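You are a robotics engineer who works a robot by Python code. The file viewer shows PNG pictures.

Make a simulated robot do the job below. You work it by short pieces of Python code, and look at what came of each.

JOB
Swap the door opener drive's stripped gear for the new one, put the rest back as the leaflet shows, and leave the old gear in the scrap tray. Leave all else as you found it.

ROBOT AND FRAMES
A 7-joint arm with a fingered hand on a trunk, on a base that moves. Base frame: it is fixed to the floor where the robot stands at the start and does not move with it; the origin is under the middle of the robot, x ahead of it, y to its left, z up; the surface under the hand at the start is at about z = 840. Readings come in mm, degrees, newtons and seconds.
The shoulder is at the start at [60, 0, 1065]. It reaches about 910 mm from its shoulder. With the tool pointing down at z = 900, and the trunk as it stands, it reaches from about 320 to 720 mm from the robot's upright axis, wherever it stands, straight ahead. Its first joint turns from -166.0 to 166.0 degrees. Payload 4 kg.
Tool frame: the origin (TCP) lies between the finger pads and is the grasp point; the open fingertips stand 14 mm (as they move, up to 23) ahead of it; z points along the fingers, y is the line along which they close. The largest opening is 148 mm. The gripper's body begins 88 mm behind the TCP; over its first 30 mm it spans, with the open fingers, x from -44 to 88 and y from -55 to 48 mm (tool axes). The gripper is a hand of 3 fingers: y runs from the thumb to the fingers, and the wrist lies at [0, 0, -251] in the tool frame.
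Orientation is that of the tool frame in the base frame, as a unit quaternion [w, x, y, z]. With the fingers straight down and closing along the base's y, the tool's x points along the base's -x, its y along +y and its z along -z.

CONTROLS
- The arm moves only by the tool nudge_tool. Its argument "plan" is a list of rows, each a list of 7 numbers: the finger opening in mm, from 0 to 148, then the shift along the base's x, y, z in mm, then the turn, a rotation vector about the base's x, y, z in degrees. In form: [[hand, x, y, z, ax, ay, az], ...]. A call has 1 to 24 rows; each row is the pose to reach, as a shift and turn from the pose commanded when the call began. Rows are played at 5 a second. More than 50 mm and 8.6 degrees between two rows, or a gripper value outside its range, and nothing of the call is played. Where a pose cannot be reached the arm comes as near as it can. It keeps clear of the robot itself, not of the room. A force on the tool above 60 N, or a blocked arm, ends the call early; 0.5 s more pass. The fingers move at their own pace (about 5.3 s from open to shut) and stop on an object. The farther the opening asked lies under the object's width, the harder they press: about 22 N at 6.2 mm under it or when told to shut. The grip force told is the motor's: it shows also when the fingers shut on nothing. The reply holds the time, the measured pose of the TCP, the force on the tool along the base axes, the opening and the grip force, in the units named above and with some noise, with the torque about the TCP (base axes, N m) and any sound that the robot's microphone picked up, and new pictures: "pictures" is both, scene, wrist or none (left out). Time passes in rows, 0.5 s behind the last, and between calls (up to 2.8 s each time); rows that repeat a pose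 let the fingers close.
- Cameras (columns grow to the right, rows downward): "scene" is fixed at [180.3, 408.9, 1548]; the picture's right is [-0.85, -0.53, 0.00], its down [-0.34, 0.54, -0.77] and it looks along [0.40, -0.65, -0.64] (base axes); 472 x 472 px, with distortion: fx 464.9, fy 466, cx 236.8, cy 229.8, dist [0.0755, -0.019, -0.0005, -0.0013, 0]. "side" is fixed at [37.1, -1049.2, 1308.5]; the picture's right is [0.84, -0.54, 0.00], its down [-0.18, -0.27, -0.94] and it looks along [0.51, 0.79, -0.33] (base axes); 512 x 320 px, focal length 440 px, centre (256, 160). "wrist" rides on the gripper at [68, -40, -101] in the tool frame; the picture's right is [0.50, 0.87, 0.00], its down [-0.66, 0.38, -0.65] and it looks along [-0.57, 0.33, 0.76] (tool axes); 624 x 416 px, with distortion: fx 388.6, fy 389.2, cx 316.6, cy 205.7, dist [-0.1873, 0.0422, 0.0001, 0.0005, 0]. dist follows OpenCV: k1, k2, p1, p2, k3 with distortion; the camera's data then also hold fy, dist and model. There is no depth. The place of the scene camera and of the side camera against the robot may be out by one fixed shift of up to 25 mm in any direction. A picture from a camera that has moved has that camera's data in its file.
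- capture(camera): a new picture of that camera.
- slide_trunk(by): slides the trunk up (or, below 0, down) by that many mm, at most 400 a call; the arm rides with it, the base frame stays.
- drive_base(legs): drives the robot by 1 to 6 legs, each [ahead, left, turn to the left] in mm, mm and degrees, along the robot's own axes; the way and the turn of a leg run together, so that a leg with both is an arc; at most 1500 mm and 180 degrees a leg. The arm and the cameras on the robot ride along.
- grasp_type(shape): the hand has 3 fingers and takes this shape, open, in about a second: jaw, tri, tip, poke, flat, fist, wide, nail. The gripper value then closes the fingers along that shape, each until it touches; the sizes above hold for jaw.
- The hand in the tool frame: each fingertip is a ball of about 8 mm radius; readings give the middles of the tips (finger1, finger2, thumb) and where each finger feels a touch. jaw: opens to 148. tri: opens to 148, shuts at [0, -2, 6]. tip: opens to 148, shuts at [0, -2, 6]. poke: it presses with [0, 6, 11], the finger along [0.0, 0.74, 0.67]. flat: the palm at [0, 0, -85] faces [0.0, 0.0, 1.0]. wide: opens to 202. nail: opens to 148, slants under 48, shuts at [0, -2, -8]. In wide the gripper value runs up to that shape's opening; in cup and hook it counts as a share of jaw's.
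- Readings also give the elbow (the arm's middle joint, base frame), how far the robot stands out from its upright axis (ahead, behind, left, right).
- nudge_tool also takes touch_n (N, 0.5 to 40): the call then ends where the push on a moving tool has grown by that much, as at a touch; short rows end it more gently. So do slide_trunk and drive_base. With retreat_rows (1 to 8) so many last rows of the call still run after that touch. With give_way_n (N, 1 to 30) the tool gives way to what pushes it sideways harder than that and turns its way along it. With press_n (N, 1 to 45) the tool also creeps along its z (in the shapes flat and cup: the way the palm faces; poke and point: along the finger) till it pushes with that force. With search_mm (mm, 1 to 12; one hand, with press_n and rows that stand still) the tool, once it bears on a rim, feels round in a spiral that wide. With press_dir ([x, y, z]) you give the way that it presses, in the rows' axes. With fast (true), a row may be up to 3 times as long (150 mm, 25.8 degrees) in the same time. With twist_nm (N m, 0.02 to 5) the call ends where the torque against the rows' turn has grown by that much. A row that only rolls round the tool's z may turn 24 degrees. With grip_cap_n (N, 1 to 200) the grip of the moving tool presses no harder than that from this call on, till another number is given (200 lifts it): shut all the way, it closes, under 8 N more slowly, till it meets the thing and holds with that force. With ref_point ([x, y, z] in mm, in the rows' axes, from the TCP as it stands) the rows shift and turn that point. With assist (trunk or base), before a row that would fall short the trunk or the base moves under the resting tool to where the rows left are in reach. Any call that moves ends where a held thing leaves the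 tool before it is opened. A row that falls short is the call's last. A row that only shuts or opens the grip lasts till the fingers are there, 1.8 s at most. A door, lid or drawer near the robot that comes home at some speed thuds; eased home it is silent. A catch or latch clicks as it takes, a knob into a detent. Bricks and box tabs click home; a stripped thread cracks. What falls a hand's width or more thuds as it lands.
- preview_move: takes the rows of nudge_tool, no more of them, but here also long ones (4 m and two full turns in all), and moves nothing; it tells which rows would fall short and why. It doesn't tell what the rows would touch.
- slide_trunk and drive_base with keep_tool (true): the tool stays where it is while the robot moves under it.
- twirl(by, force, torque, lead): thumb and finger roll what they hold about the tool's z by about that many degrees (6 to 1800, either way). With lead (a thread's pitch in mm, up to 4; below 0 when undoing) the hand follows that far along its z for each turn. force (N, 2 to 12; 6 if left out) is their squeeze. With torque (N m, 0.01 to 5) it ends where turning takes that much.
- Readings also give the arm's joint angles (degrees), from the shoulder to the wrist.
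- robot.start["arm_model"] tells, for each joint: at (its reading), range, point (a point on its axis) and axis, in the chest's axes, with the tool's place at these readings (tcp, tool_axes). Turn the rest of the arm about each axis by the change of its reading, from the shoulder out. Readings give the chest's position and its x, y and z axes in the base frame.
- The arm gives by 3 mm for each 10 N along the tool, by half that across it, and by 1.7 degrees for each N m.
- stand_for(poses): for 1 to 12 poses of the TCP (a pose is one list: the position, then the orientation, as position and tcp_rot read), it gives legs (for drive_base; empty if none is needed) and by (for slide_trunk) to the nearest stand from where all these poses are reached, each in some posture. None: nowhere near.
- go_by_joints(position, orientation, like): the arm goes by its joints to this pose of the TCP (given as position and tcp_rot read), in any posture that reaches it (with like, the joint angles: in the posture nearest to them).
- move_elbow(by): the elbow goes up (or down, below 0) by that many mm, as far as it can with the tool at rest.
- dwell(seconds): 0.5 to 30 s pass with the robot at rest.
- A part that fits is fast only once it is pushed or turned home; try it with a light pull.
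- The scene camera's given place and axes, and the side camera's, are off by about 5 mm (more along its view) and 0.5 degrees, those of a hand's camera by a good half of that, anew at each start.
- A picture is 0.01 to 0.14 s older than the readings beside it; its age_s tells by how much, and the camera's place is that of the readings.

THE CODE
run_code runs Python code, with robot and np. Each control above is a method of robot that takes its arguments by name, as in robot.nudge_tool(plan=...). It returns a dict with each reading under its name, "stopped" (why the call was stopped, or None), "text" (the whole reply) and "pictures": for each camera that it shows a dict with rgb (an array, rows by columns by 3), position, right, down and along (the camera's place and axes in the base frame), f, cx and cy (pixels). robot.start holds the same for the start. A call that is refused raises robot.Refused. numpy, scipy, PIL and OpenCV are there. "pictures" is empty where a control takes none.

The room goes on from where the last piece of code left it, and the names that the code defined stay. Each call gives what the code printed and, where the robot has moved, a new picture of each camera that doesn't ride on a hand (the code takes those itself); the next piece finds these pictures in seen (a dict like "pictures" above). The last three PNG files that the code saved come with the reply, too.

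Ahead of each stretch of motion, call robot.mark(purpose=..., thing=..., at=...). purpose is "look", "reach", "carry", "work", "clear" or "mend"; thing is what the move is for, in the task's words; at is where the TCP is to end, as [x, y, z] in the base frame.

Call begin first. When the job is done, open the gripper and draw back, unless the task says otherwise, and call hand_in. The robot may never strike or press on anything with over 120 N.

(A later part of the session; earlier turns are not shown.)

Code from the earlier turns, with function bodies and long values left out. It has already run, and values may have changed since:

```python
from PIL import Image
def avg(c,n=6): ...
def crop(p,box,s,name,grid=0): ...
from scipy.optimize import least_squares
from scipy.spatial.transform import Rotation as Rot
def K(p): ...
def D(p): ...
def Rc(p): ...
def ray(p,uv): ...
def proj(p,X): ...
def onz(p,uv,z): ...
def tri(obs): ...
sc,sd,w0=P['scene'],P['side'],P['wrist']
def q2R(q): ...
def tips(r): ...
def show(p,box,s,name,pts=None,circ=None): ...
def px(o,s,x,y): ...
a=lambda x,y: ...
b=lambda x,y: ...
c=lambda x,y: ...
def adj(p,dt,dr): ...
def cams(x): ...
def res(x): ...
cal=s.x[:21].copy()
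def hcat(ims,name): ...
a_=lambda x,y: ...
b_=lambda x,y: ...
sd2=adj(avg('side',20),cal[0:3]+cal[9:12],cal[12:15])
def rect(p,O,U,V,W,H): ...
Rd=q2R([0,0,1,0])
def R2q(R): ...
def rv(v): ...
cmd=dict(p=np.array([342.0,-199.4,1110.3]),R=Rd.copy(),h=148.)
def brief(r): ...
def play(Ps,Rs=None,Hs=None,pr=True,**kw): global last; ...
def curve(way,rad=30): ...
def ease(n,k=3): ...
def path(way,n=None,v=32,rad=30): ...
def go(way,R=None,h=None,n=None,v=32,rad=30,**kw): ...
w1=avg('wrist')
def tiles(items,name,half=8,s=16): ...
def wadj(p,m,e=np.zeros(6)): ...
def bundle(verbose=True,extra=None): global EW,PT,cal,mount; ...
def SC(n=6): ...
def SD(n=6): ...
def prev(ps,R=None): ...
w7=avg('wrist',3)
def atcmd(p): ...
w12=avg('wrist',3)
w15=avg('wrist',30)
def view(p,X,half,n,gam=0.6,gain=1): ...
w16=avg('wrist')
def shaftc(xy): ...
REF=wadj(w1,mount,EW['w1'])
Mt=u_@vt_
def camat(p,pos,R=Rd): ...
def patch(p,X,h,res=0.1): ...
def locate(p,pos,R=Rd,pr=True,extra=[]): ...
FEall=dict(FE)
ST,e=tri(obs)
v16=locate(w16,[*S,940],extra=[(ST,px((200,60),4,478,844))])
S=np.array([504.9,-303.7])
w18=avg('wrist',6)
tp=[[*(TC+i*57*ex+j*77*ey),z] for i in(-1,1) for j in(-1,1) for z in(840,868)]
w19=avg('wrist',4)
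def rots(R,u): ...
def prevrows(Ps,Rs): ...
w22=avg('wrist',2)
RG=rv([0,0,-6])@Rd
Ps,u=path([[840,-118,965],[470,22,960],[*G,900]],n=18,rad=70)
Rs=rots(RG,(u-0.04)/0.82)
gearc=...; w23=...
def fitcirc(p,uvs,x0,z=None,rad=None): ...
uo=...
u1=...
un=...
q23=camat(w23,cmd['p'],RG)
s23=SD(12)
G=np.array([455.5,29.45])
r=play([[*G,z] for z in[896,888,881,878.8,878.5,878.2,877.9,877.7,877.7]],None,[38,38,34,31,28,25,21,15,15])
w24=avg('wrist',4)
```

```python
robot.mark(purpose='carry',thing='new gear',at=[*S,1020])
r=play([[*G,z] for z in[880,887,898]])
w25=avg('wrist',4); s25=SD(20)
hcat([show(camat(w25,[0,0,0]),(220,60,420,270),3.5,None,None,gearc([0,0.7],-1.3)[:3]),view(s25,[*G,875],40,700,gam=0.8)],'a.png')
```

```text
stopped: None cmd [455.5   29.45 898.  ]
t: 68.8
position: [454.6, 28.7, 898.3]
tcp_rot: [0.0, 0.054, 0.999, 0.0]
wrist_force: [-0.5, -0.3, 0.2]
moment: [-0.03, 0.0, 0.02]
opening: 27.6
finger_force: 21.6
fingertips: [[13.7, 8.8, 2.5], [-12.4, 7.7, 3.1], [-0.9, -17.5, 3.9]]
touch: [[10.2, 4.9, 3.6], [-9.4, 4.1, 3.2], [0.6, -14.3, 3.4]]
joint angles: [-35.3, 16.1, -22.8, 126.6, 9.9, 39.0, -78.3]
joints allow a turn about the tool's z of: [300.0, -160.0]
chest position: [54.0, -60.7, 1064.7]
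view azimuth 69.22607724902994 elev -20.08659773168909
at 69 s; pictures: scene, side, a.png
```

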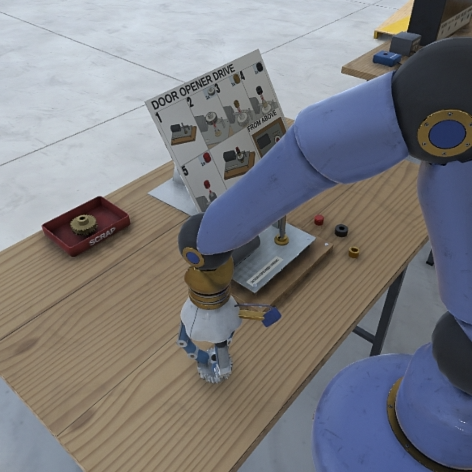

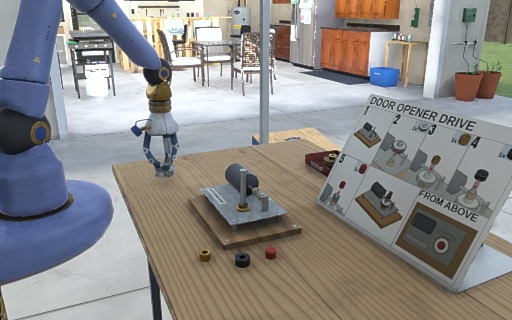

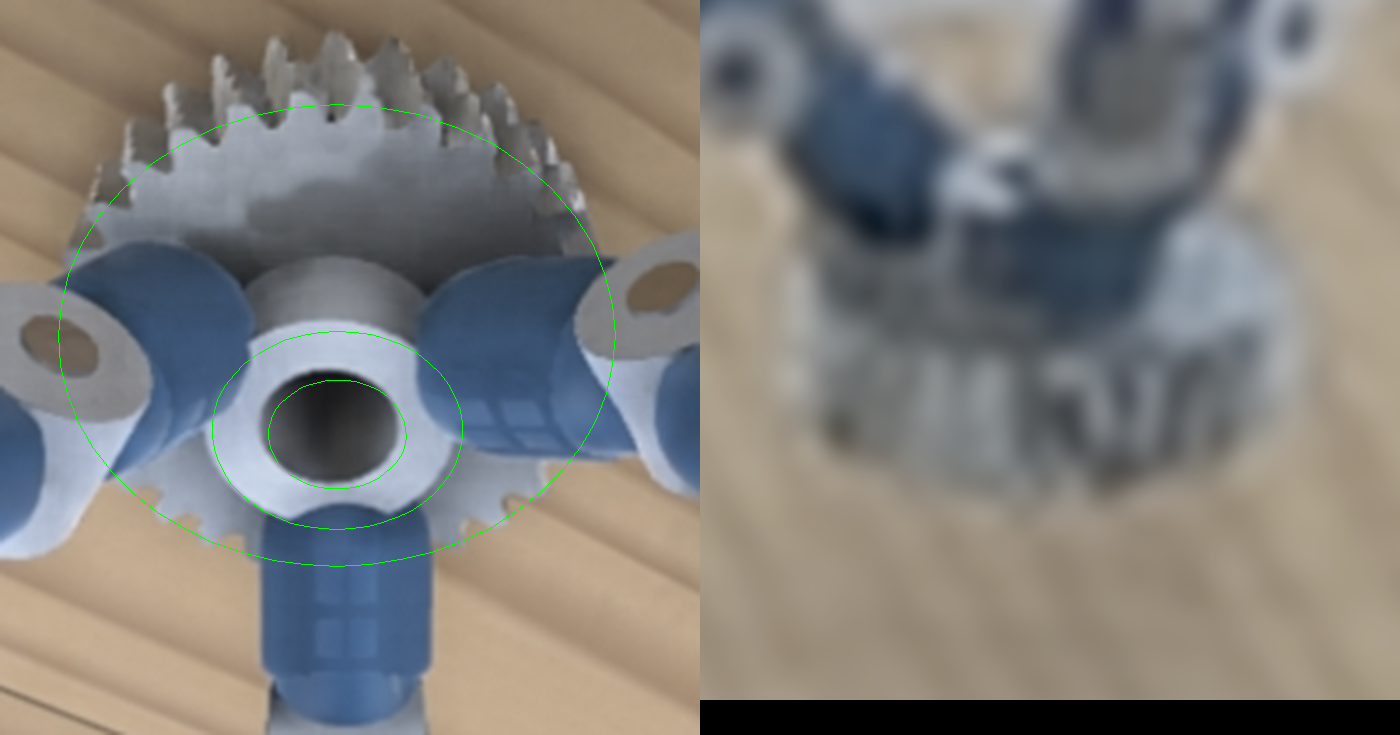

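```python
r=go([[462,-10,1000],[501,-275,1036],[*(S+[1,-0.3]),1020]],R=Rd,n=16,rad=70)
w26=avg('wrist',5); s26=SD(20)
v26=locate(w26,cmd['p'])
hcat([show(camat(w26,[0,0,0]),(220,60,420,240),5,None),view(s26,[*S,990],40,500,gam=0.8)],'a.png')
show(w18,(220,60,420,240),5,'b.png')
```

```text
stopped: None cmd [ 505.9 -304.  1020. ]
t: 72.5
position: [504.8, -304.3, 1019.2]
tcp_rot: [0.002, 0.002, 1.0, 0.0]
wrist_force: [-0.8, -0.8, 0.7]
moment: [0.0, -0.01, -0.04]
opening: 27.4
finger_force: 21.8
fingertips: [[14.0, 7.9, 2.9], [-13.0, 7.1, 2.8], [0.2, -18.6, 4.1]]
touch: [[10.7, 3.7, 2.9], [-8.9, 4.6, 2.5], [0.3, -14.1, 4.1]]
joint angles: [2.1, 23.8, -39.2, 94.4, 16.1, 67.4, -134.8]
joints allow a turn about the tool's z of: [340.0, -40.0]
chest position: [54.1, -60.3, 1064.3]
[ 505.87 -304.05 1019.61] +- [0.11 0.1  0.25] ['l1', 'l2', 'd', 'Dd', 'B', 'b', 'txt', 'txt2'] rms px 0.43
view azimuth 58.58765881489312 elev -19.33966915060031
at 72 s; pictures: scene, side, a.png, b.png
```

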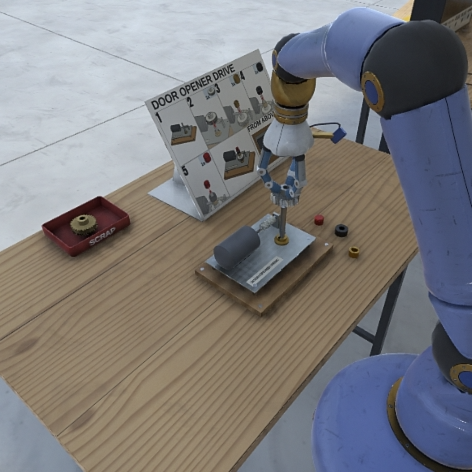

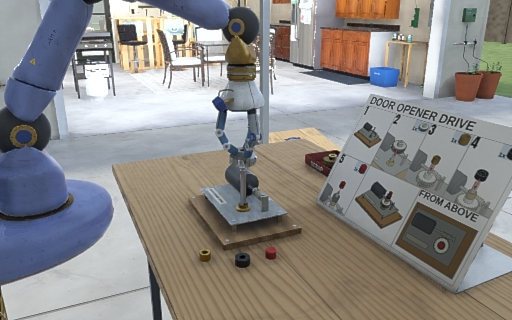

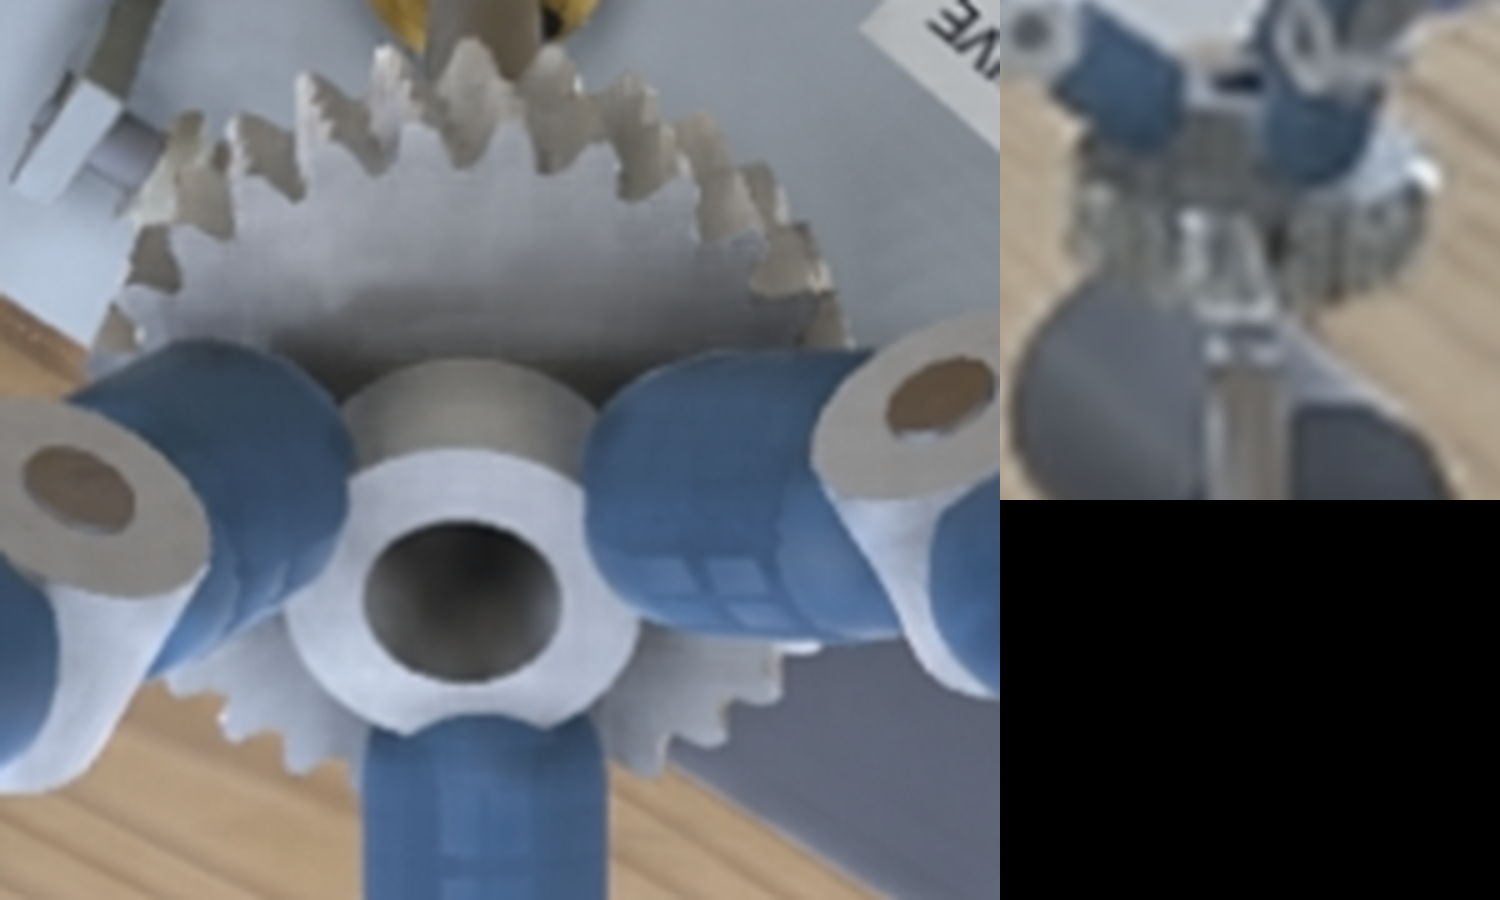

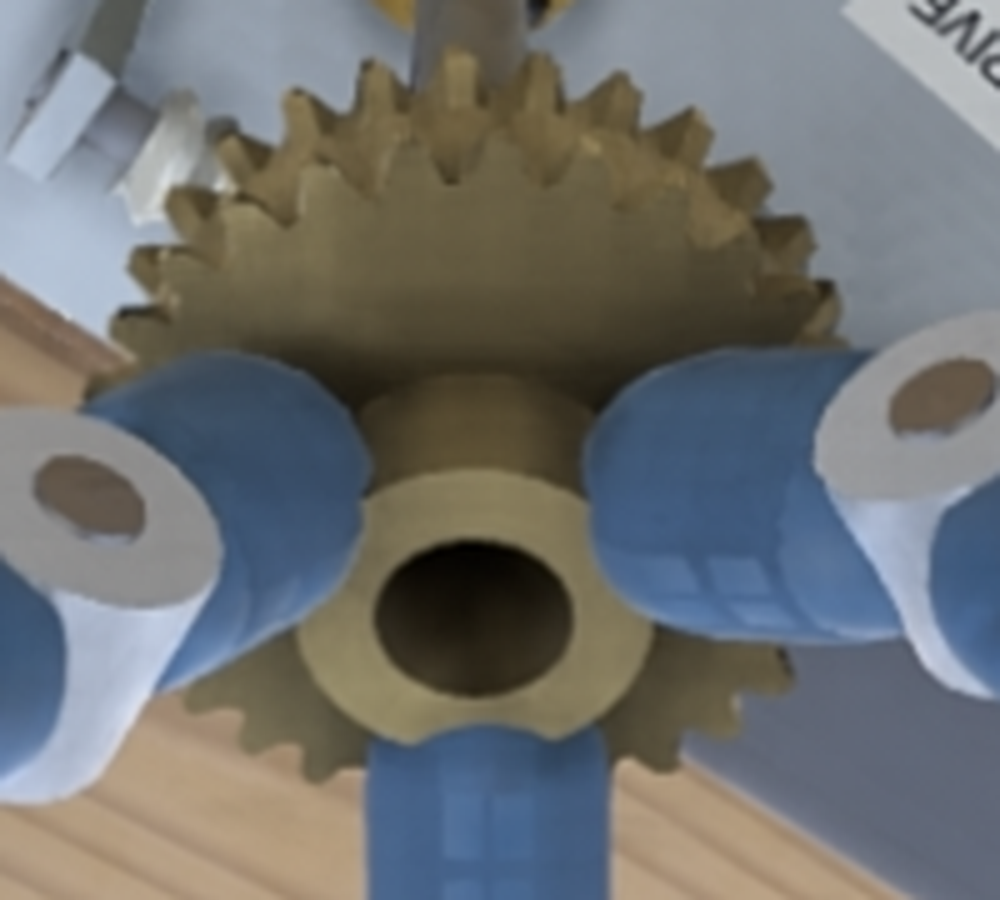

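```python
def Rof(p): return Rc(p).T@Mt
for nm,p in[('w1',w1),('w7',w7),('w12',w12),('w18',w18),('w19',w19),('w26',w26)]: print(nm,np.degrees(Rot.from_matrix(Rof(p)@Rd.T).as_rotvec()))
v26=locate(w26,cmd['p'],Rof(w26))
X=np.array([onz(REF,uv,916) for uv in u1]); an=np.sort(np.degrees(np.arctan2(X[:,1]+303.02,X[:,0]-504.94))%360); print(np.diff(an).mean())
NT=int(round(360/np.diff(an).mean())); print(NT)
def gearfit(q,top,bot,bore,x0):
    def model(x):
        R=rv(x[3:6]*[1,1,0]); k=np.arange(NT)*2*np.pi/NT
        f=lambda ph,z:x[:3]+np.c_[29*np.cos(k+ph),29*np.sin(k+ph),0*k+z]@R.T
        return f(np.radians(x[5]),-12),f(np.radians(x[5]+x[6]),-12-x[7]),R
    def res(x):
        T,B,R=model(x); r=[]
        for M,U in((T,top),(B,bot)):
            pm=proj(q,M)
            for uv in U: d=pm-uv; r.append(d[np.argmin(np.linalg.norm(d,axis=1))]/0.5)
        r.append((proj(q,x[:3])[0]-bore)/0.25); r.append([(x[7]-16)/0.7]); return np.concatenate(r)
    s=min([least_squares(res,np.r_[x0,0,0,a_,b_,16],loss='soft_l1') for a_ in(0,3,6,9) for b_ in(-4,4)],key=lambda s:s.cost)
    R=model(s.x)[2]; print(s.x,'+-',np.sqrt(np.diag(np.linalg.inv(s.jac.T@s.jac))),'cost',s.cost,'bottom',s.x[:3]-37*R[:,2]); return s.x
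e=lambda L:[np.array(px((220,60),5,*v)) for v in L]
gn=gearfit(camat(w26,[0,0,0],Rof(w26)),e([(130,292),(180,228),(250,176),(330,142),(418,124),(510,123),(600,143),(684,180),(752,236),(170,690),(228,738),(297,772),(650,775),(718,743),(777,698)]),e([(235,115),(305,72),(386,46),(471,38),(556,46),(637,73),(703,115),(762,165)]),e([(462,602)])[0],[0,0,-2])
go_=gearfit(camat(w18,[0,0,0],Rof(w18)),e([(320,165),(407,140),(497,137),(240,200),(187,700),(248,750),(315,782),(668,772),(735,735),(791,688)]),e([(228,137),(295,90),(372,60),(457,48),(542,53),(625,72),(700,110),(765,165),(810,225)]),e([(473,619)])[0],[0,0,-2])
```

```text
w1 [0.07 0.08 0.  ]
w7 [-0.06  0.06 -0.03]
w12 [ 0.   -0.04 -0.02]
w18 [ 0.05  0.   -0.01]
w19 [0.01 0.1  0.03]
w26 [-0.07 -0.24 -0.28]
[ 505.01 -303.72 1019.43] +- [0.08 0.09 0.19] ['l1', 'l2', 'd', 'Dd', 'B', 'b', 'txt', 'txt2'] rms px 0.13
12.026329245075912
30
[ 0.09 -0.76 -3.06  3.03 -1.96  0.09 -5.55 16.8 ] +- [0.17 0.1  0.37 0.33 0.34 0.16 0.27 0.38] cost 19.438101602654722 bottom [  1.36   1.2  -39.99]
[ 0.24  0.17 -1.97  1.49  0.03  2.61 -5.3  15.71] +- [0.16 0.1  0.32 0.34 0.36 0.19 0.35 0.28] cost 13.762489671516175 bottom [  0.22   1.13 -38.96]
at 72 s; pictures: none, as the robot has not moved
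```

```python
cmd['p']=v26.copy()
RI=rv([-2.3,2.0,0])@Rd; SG=np.array([504.9,-302.6])
robot.mark(purpose='carry',thing='new gear',at=[*SG,931])
zs=[1018,1016.5,1015,1013,1011,1008,1004,1000,995,990,985,980,975,970,965,960,955]
r=play([[*SG,z] for z in zs],[rv([-1.6,1.4,0])@Rd]+[RI]*(len(zs)-1),touch_n=4)
if r['stopped']: cmd['p'][:2]=SG; cmd['R']=RI
w27=avg('wrist',4); show(w27,(220,60,420,280),4.5,'a.png')
hcat([show(SC(),(255,175,315,255),10,None),show(SD(),(215,135,270,215),10,None)],'b.png')
```

```text
stopped: None cmd [ 504.9 -302.6  955. ]
t: 76.4
position: [504.6, -302.9, 954.5]
tcp_rot: [-0.016, -0.001, 1.0, -0.02]
wrist_force: [1.4, 0.4, -0.1]
moment: [0.01, -0.04, 0.01]
opening: 27.6
finger_force: 21.5
fingertips: [[14.6, 6.7, 3.4], [-14.1, 7.3, 3.8], [0.1, -18.4, 4.1]]
touch: [[9.7, 5.0, 2.6], [-9.7, 4.5, 4.0], [0.2, -13.7, 4.1]]
joint angles: [1.0, 28.9, -38.6, 99.7, 17.2, 58.3, -135.4]
joints allow a turn about the tool's z of: [340.0, -50.0]
chest position: [56.5, -60.1, 1063.6]
at 76 s; pictures: scene, side, a.png, b.png
```

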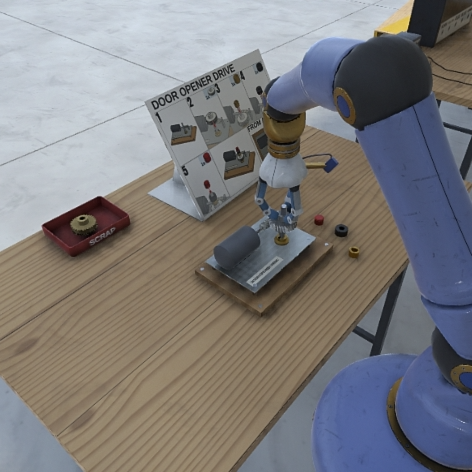

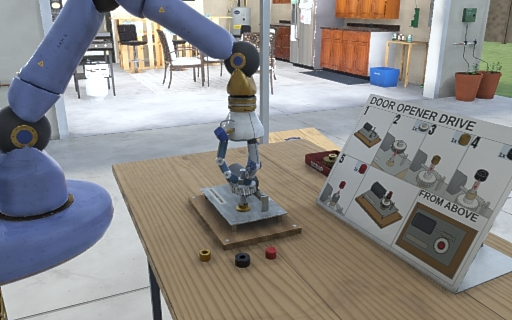

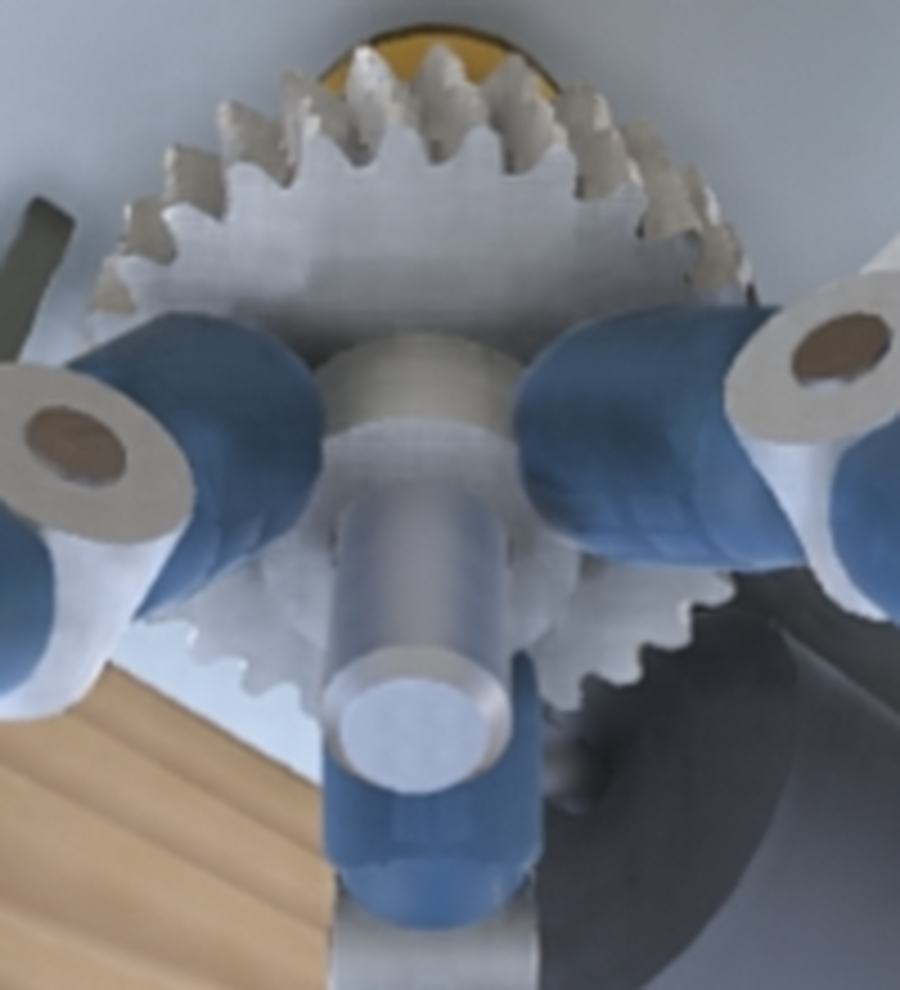

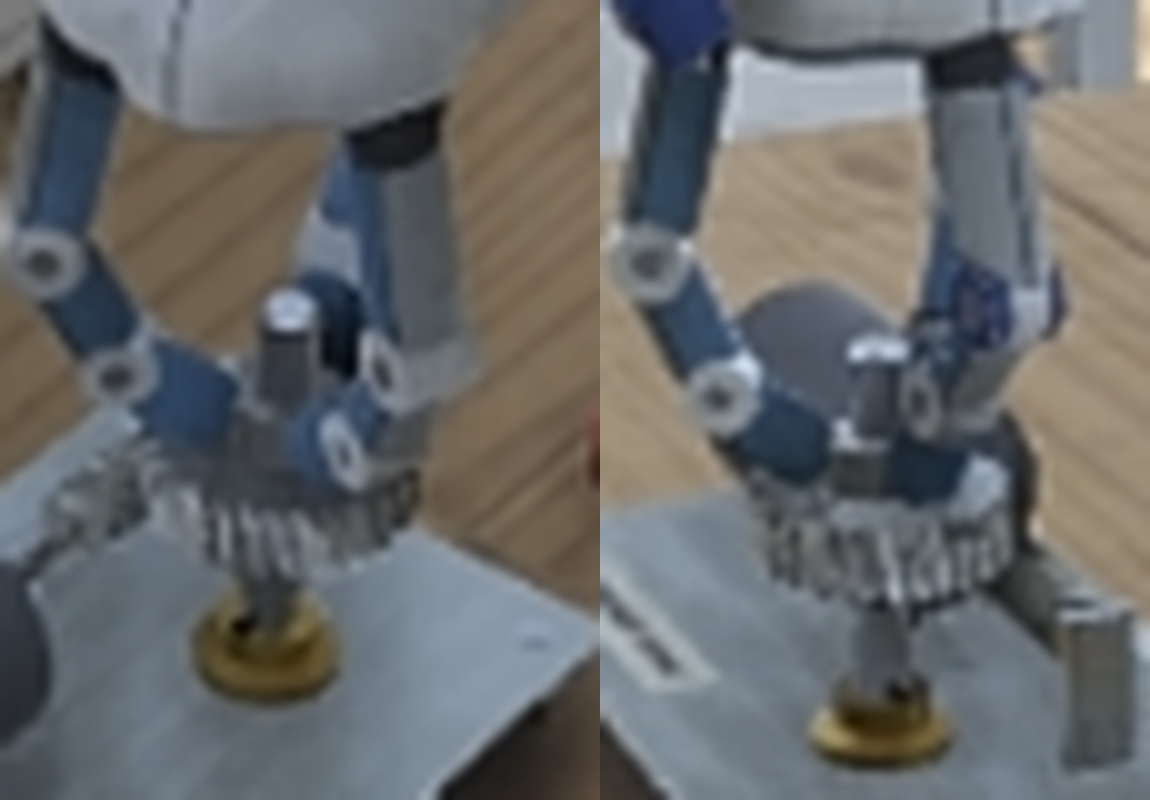

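```python
print('old phase',np.degrees(np.angle(np.mean(np.exp(1j*np.radians(an)*30))))/30)
e2=lambda L:[np.array(px((220,60),4.5,*v)) for v in L]
gn2=gearfit(camat(w27,[0,0,0],Rof(w27)),e2([(122,260),(172,207),(238,164),(314,135),(397,124),(480,127),(560,149),(632,186),(192,655),(251,693),(568,710),(632,683),(688,643),(733,595)]),e2([(130,203),(172,148),(226,103),(290,70),(364,48),(440,44),(517,55),(588,85),(646,123)]),np.array(px((220,60),4.5,421,556)),[0,0,-2])
```

```text
old phase -5.918754790845431
[ 0.5  -0.28 -2.31 -0.4   1.   -2.42 -5.57 16.03] +- [0.15 0.1  0.33 0.33 0.4  0.15 0.27 0.28] cost 16.814597492203028 bottom [ -0.15  -0.54 -39.3 ]
at 76 s; pictures: none, as the robot has not moved
```

```python
X=np.array([onz(q23,uv,864.2) for uv in un]); a2=np.arctan2(X[:,1]-30.3,X[:,0]-455.8); ph=np.degrees(np.angle(np.mean(np.exp(30j*a2))))/30
print('table phase',ph,'slot candidates',[ph-6.1+81.2+12*k for k in range(0,4)])
q15=wadj(w15,mount)
im=view(q15,[*PT['new'][:2],846],20,900,gam=0.8,gain=2.2); im.save('a.png')
```

```text
table phase -3.212289037146772 slot candidates [np.float64(71.88771096285323), np.float64(83.88771096285323), np.float64(95.88771096285323), np.float64(107.88771096285323)]
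view azimuth 70.9581741882965 elev -14.55850645245855
at 76 s; pictures: a.png
```

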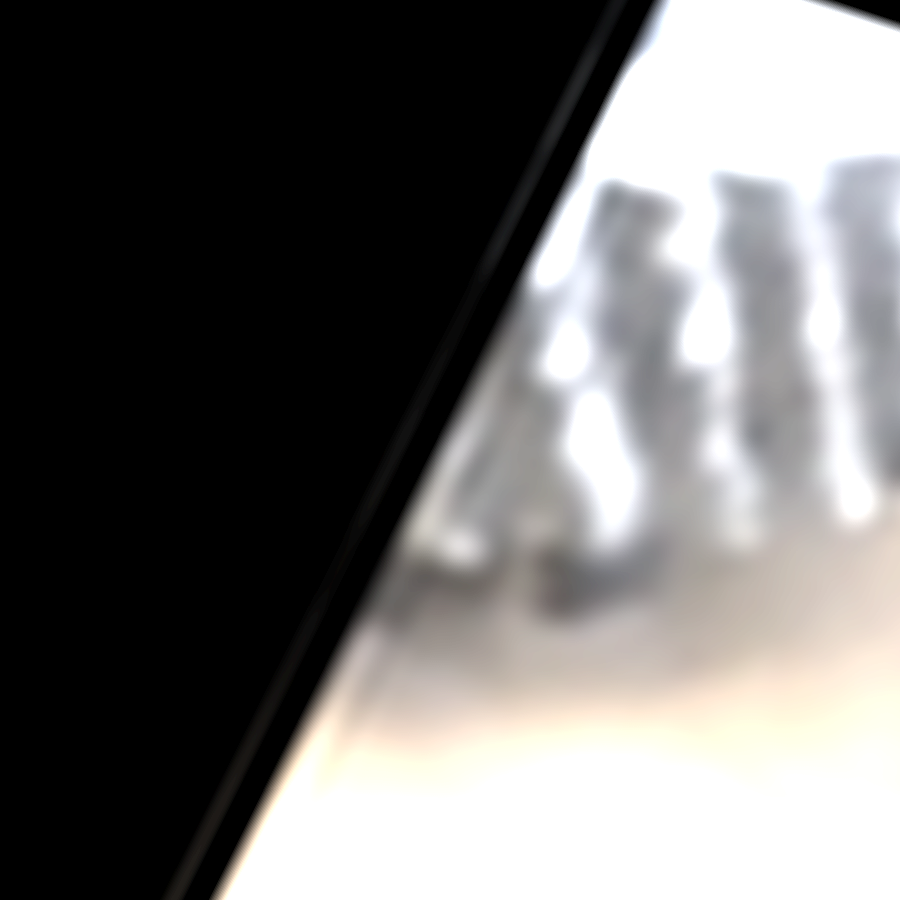

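```python
SG=np.array([505.1,-302.6])
robot.mark(purpose='work',thing='new gear',at=[*SG,930])
zs=[953.5,951.5,949.5,947.5,945,942,939,936,934,932,930,928,926]; ys=[-3,-8,-13,-15.5]+[-15.5]*9
RJ=rv([0,0,-15.5])@RI
r=play([[*SG,z] for z in zs],[rv([0,0,y])@RI for y in ys],touch_n=5)
if r['stopped']: cmd['p'][:2]=SG
w28=avg('wrist',4); print(np.degrees(Rot.from_matrix(Rof(w28)@RJ.T).as_rotvec()))
show(w28,(0,0,624,416),2,'a.png')
hcat([show(SC(),(255,195,315,255),12,None,None,shaftc(ST[:2])[2:]+[(*ST[:2],900,29)]),show(SD(),(215,160,270,220),12,None,None,shaftc(ST[:2])[2:]+[(*ST[:2],900,29)])],'b.png')
```

```text
stopped: stopped in row 12: the force on the tool changed by as much as was asked; the commanded pose now lies on the row's line, as far along as the tool got cmd [ 505.7 -302.6  932.7]
t: 79.4
position: [505.7, -302.6, 932.7]
tcp_rot: [-0.02, 0.133, 0.991, -0.019]
wrist_force: [0.4, 0.7, 2.3]
moment: [0.02, -0.01, 0.0]
opening: 27.9
finger_force: 22.7
fingertips: [[13.0, 7.9, 3.0], [-13.5, 6.7, 2.6], [0.1, -18.4, 4.1]]
touch: [[10.8, 4.7, 2.5], [-9.0, 3.5, 3.1], [1.1, -13.9, 3.7]]
joint angles: [0.4, 32.2, -39.9, 100.2, 20.5, 56.9, -122.2]
joints allow a turn about the tool's z of: [330.0, -110.0]
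chest position: [56.3, -60.1, 1063.5]
stopped in row 12: the force on the tool changed by as much as was asked; the commanded pose now lies on the row's line, as far along as the tool got
[-0.09 -0.07  0.31]
at 79 s; pictures: scene, side, a.png, b.png
```

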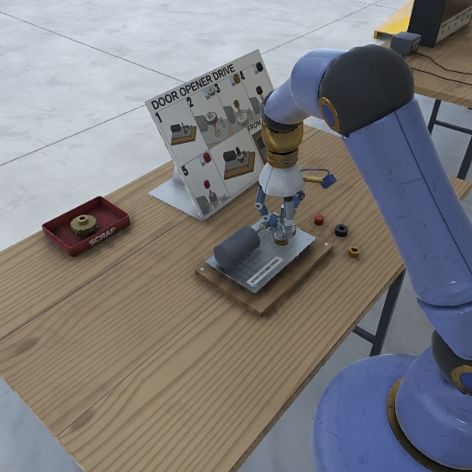

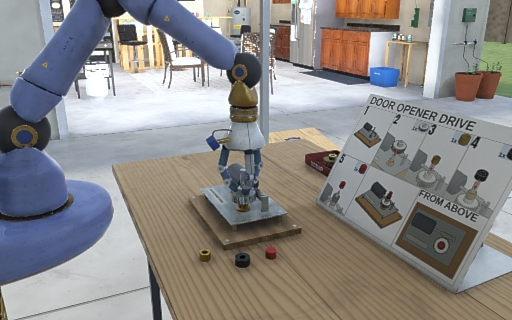

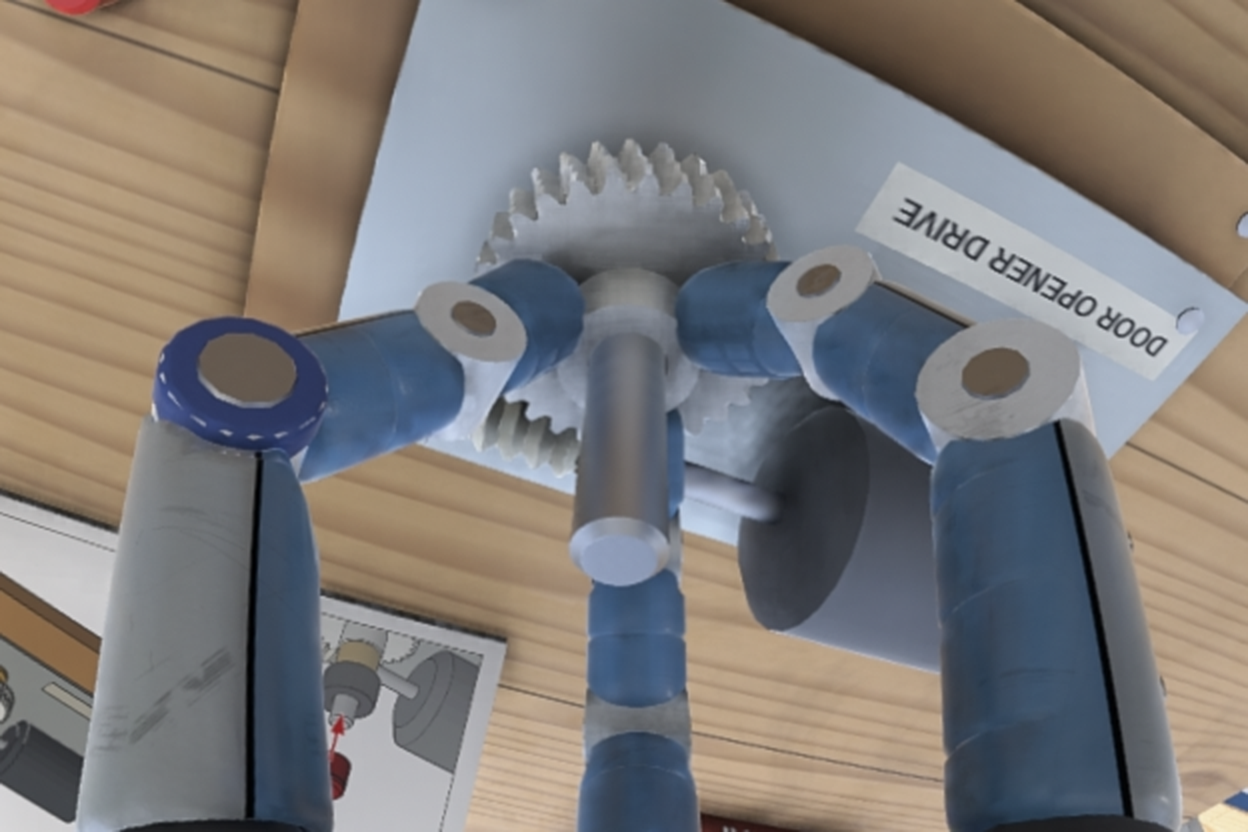

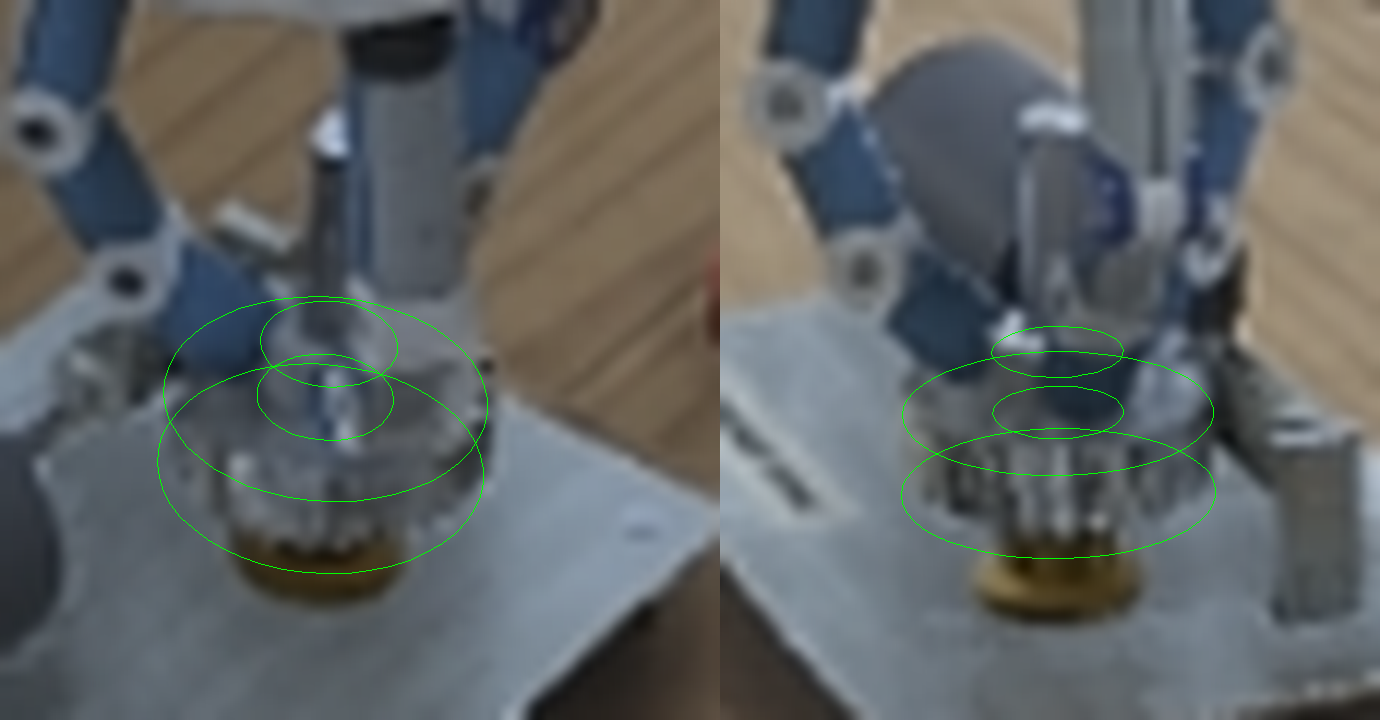

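```python
v28=locate(w28,cmd['p'],Rof(w28),extra=[(ST,c(617,560))])
q28=camat(w28,v28,Rof(w28))
def toothpts(z,ph): k=np.radians(np.arange(30)*12+ph); return np.c_[ST[0]+29*np.cos(k),ST[1]+29*np.sin(k),0*k+z]
show(q28,(220,60,420,240),5,'a.png',toothpts(916,6.1))
s28=SD(20)
hcat([view(adj(sd2,0*cal[:3],0*cal[:3])|{k:s28[k] for k in('position','right','down','along')},[*ST[:2],897],30,700,gam=0.8,gain=1.3),view(s28,[*ST[:2],897],30,700,gam=0.8,gain=1.3)],'b.png')
```

```text
[ 505.51 -302.36  932.83] +- [0.11 0.12 0.21] ['l1', 'l2', 'txt', 'txt2'] rms px 0.25
view azimuth 58.607773268456974 elev -24.47384062715431
view azimuth 58.607773268456974 elev -24.47384062715431
at 79 s; pictures: a.png, b.png
```

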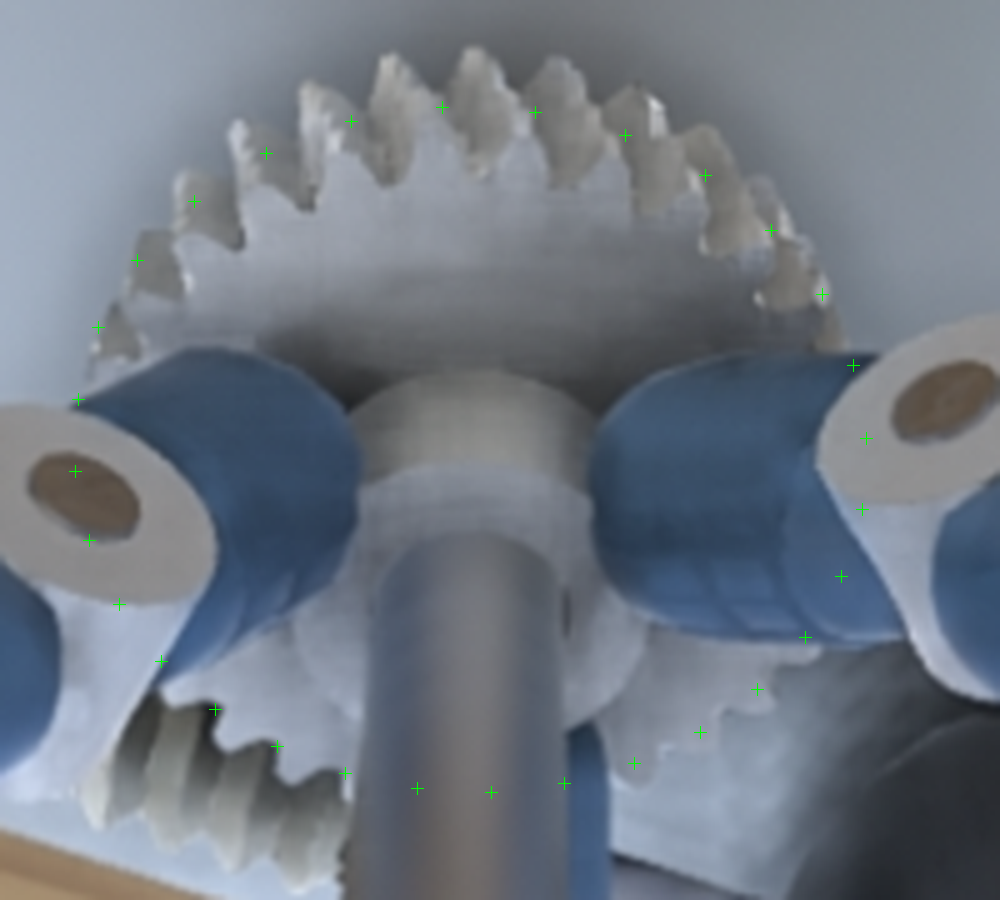

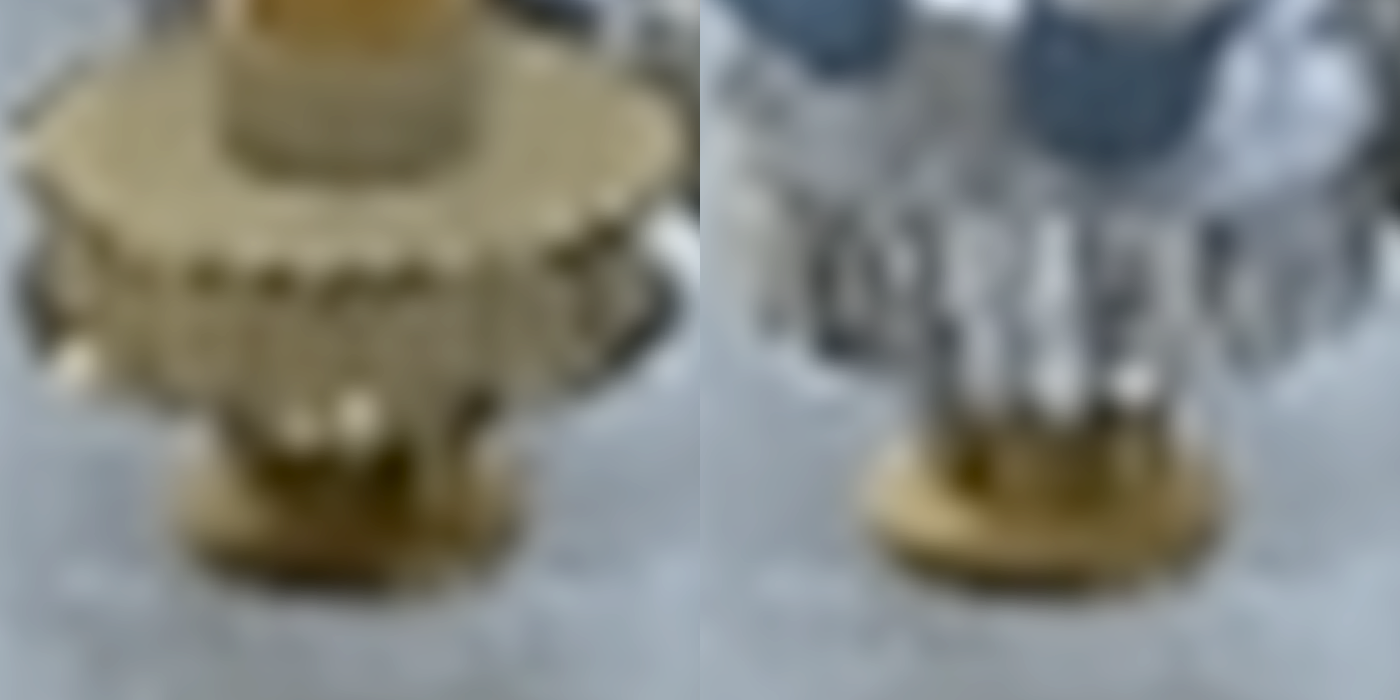

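```python
cmd['R']=RJ.copy(); p0=cmd['p'].copy()
ys=-3.0*np.arange(1,21)
r=play([p0]*len(ys),[rv([0,0,y])@RJ for y in ys],press_n=4,press_dir=[0,0,-1],twist_nm=0.13)
w29=avg('wrist',4); print(np.degrees(Rot.from_matrix(Rof(w29)@RJ.T).as_rotvec()))
show(camat(w29,r['position'],Rof(w29)),(0,0,624,416),2,'a.png',toothpts(916,6.1))
s29=SD(10)
OLD=view(sd2|{k:s28[k] for k in('position','right','down','along')},[*ST[:2],897],30,700,gam=0.8,gain=1.3)
hcat([OLD,view(s29,[*ST[:2],897],30,700,gam=0.8,gain=1.3)],'b.png')
```

```text
stopped: None cmd [ 505.6 -302.2  933.1]
t: 84.1
position: [505.6, -302.2, 933.1]
tcp_rot: [-0.024, 0.611, 0.791, -0.008]
wrist_force: [1.7, -1.8, 2.7]
moment: [-0.04, -0.06, 0.03]
opening: 28.0
finger_force: 22.5
fingertips: [[13.2, 7.8, 3.5], [-15.1, 7.1, 3.0], [0.1, -18.4, 4.1]]
touch: [[9.7, 4.2, 3.5], [-10.5, 6.4, 5.2], [-1.4, -13.1, 3.4]]
joint angles: [-4.5, 37.1, -50.1, 98.3, 30.1, 62.4, -70.2]
joints allow a turn about the tool's z of: [270.0, -170.0]
chest position: [56.5, -60.2, 1063.6]
[ -0.51  -0.2  -59.81]
view azimuth 58.607773268456974 elev -24.47384062715431
view azimuth 58.607773268456974 elev -24.47384062715431
at 84 s; pictures: scene, side, a.png, b.png
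```

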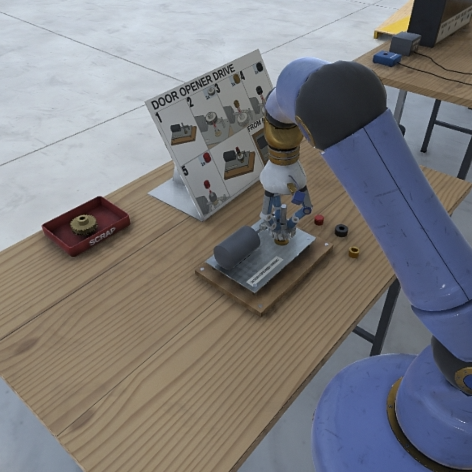

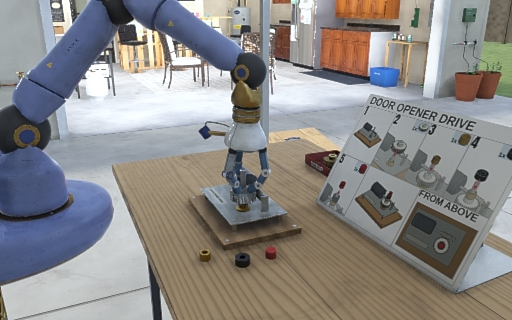

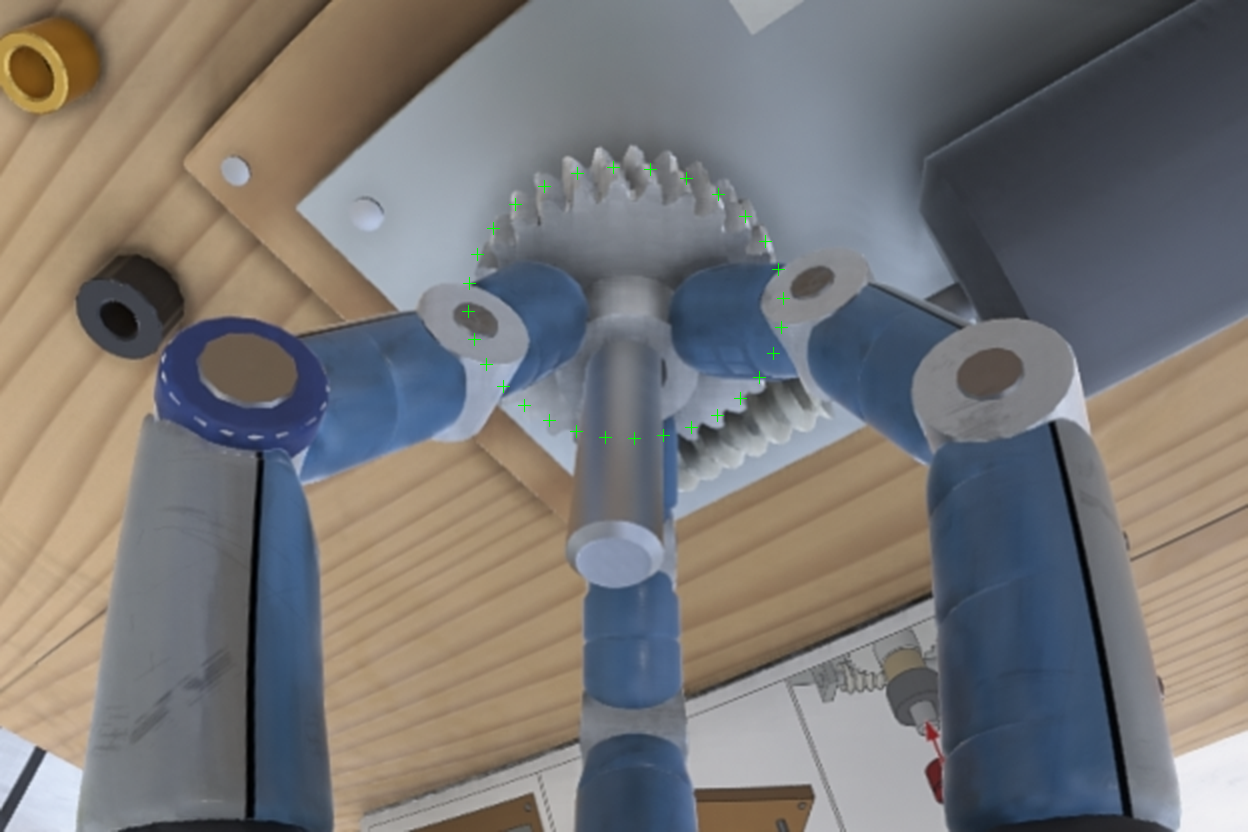

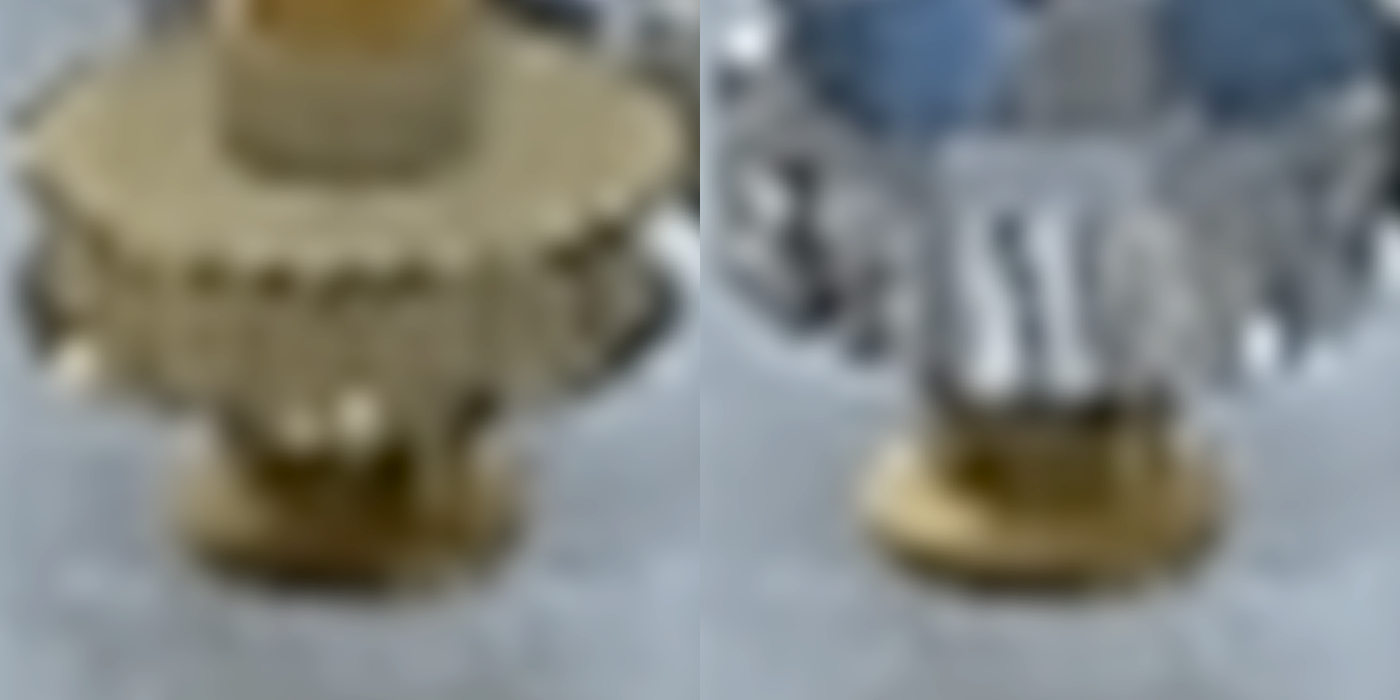

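```python
W0c=wadj(w0,mount,EW['w0'])
FEall['A']=(PT['A'],7,W0c); FEall['a']=(PT['a'],5,W0c); FE=dict(FEall)
v29=locate(w29,r['position'],Rof(w29),extra=[(ST,c(613,563))])
q29=camat(w29,v29,Rof(w29))
def top(q,z,n=700,h=35): return Image.fromarray(np.clip(rect(q,np.array([ST[0]+h,ST[1]+h,z]),np.array([0,-2*h,0.]),np.array([-2*h,0,0.]),n,n)*1.2,0,255).astype(np.uint8))
show(q29,(220,60,420,240),5,'a.png',toothpts(916,6.1))
g28=gearfit(q28,e([(133,301),(184,238),(254,186),(340,152),(430,131),(520,133),(611,155),(696,193),(764,246),(165,697),(222,748),(290,782),(637,786),(770,708),(819,658)]),e([(182,172),(238,120),(309,81),(390,55),(475,47),(560,57),(643,85),(714,128)]),e([(470,615)])[0],[505,-303,931])
```

```text
[ 504.96 -301.81  934.02] +- [0.1  0.1  0.15] ['l2', 'a'] rms px 0.38
[ 505.36 -302.64  931.05   -0.85    0.     -4.06   -5.81   16.29] +- [0.15 0.08 0.32 0.29 0.33 0.16 0.27 0.32] cost 19.22104720919367 bottom [ 505.36 -303.19  894.05]
at 84 s; pictures: a.png
```

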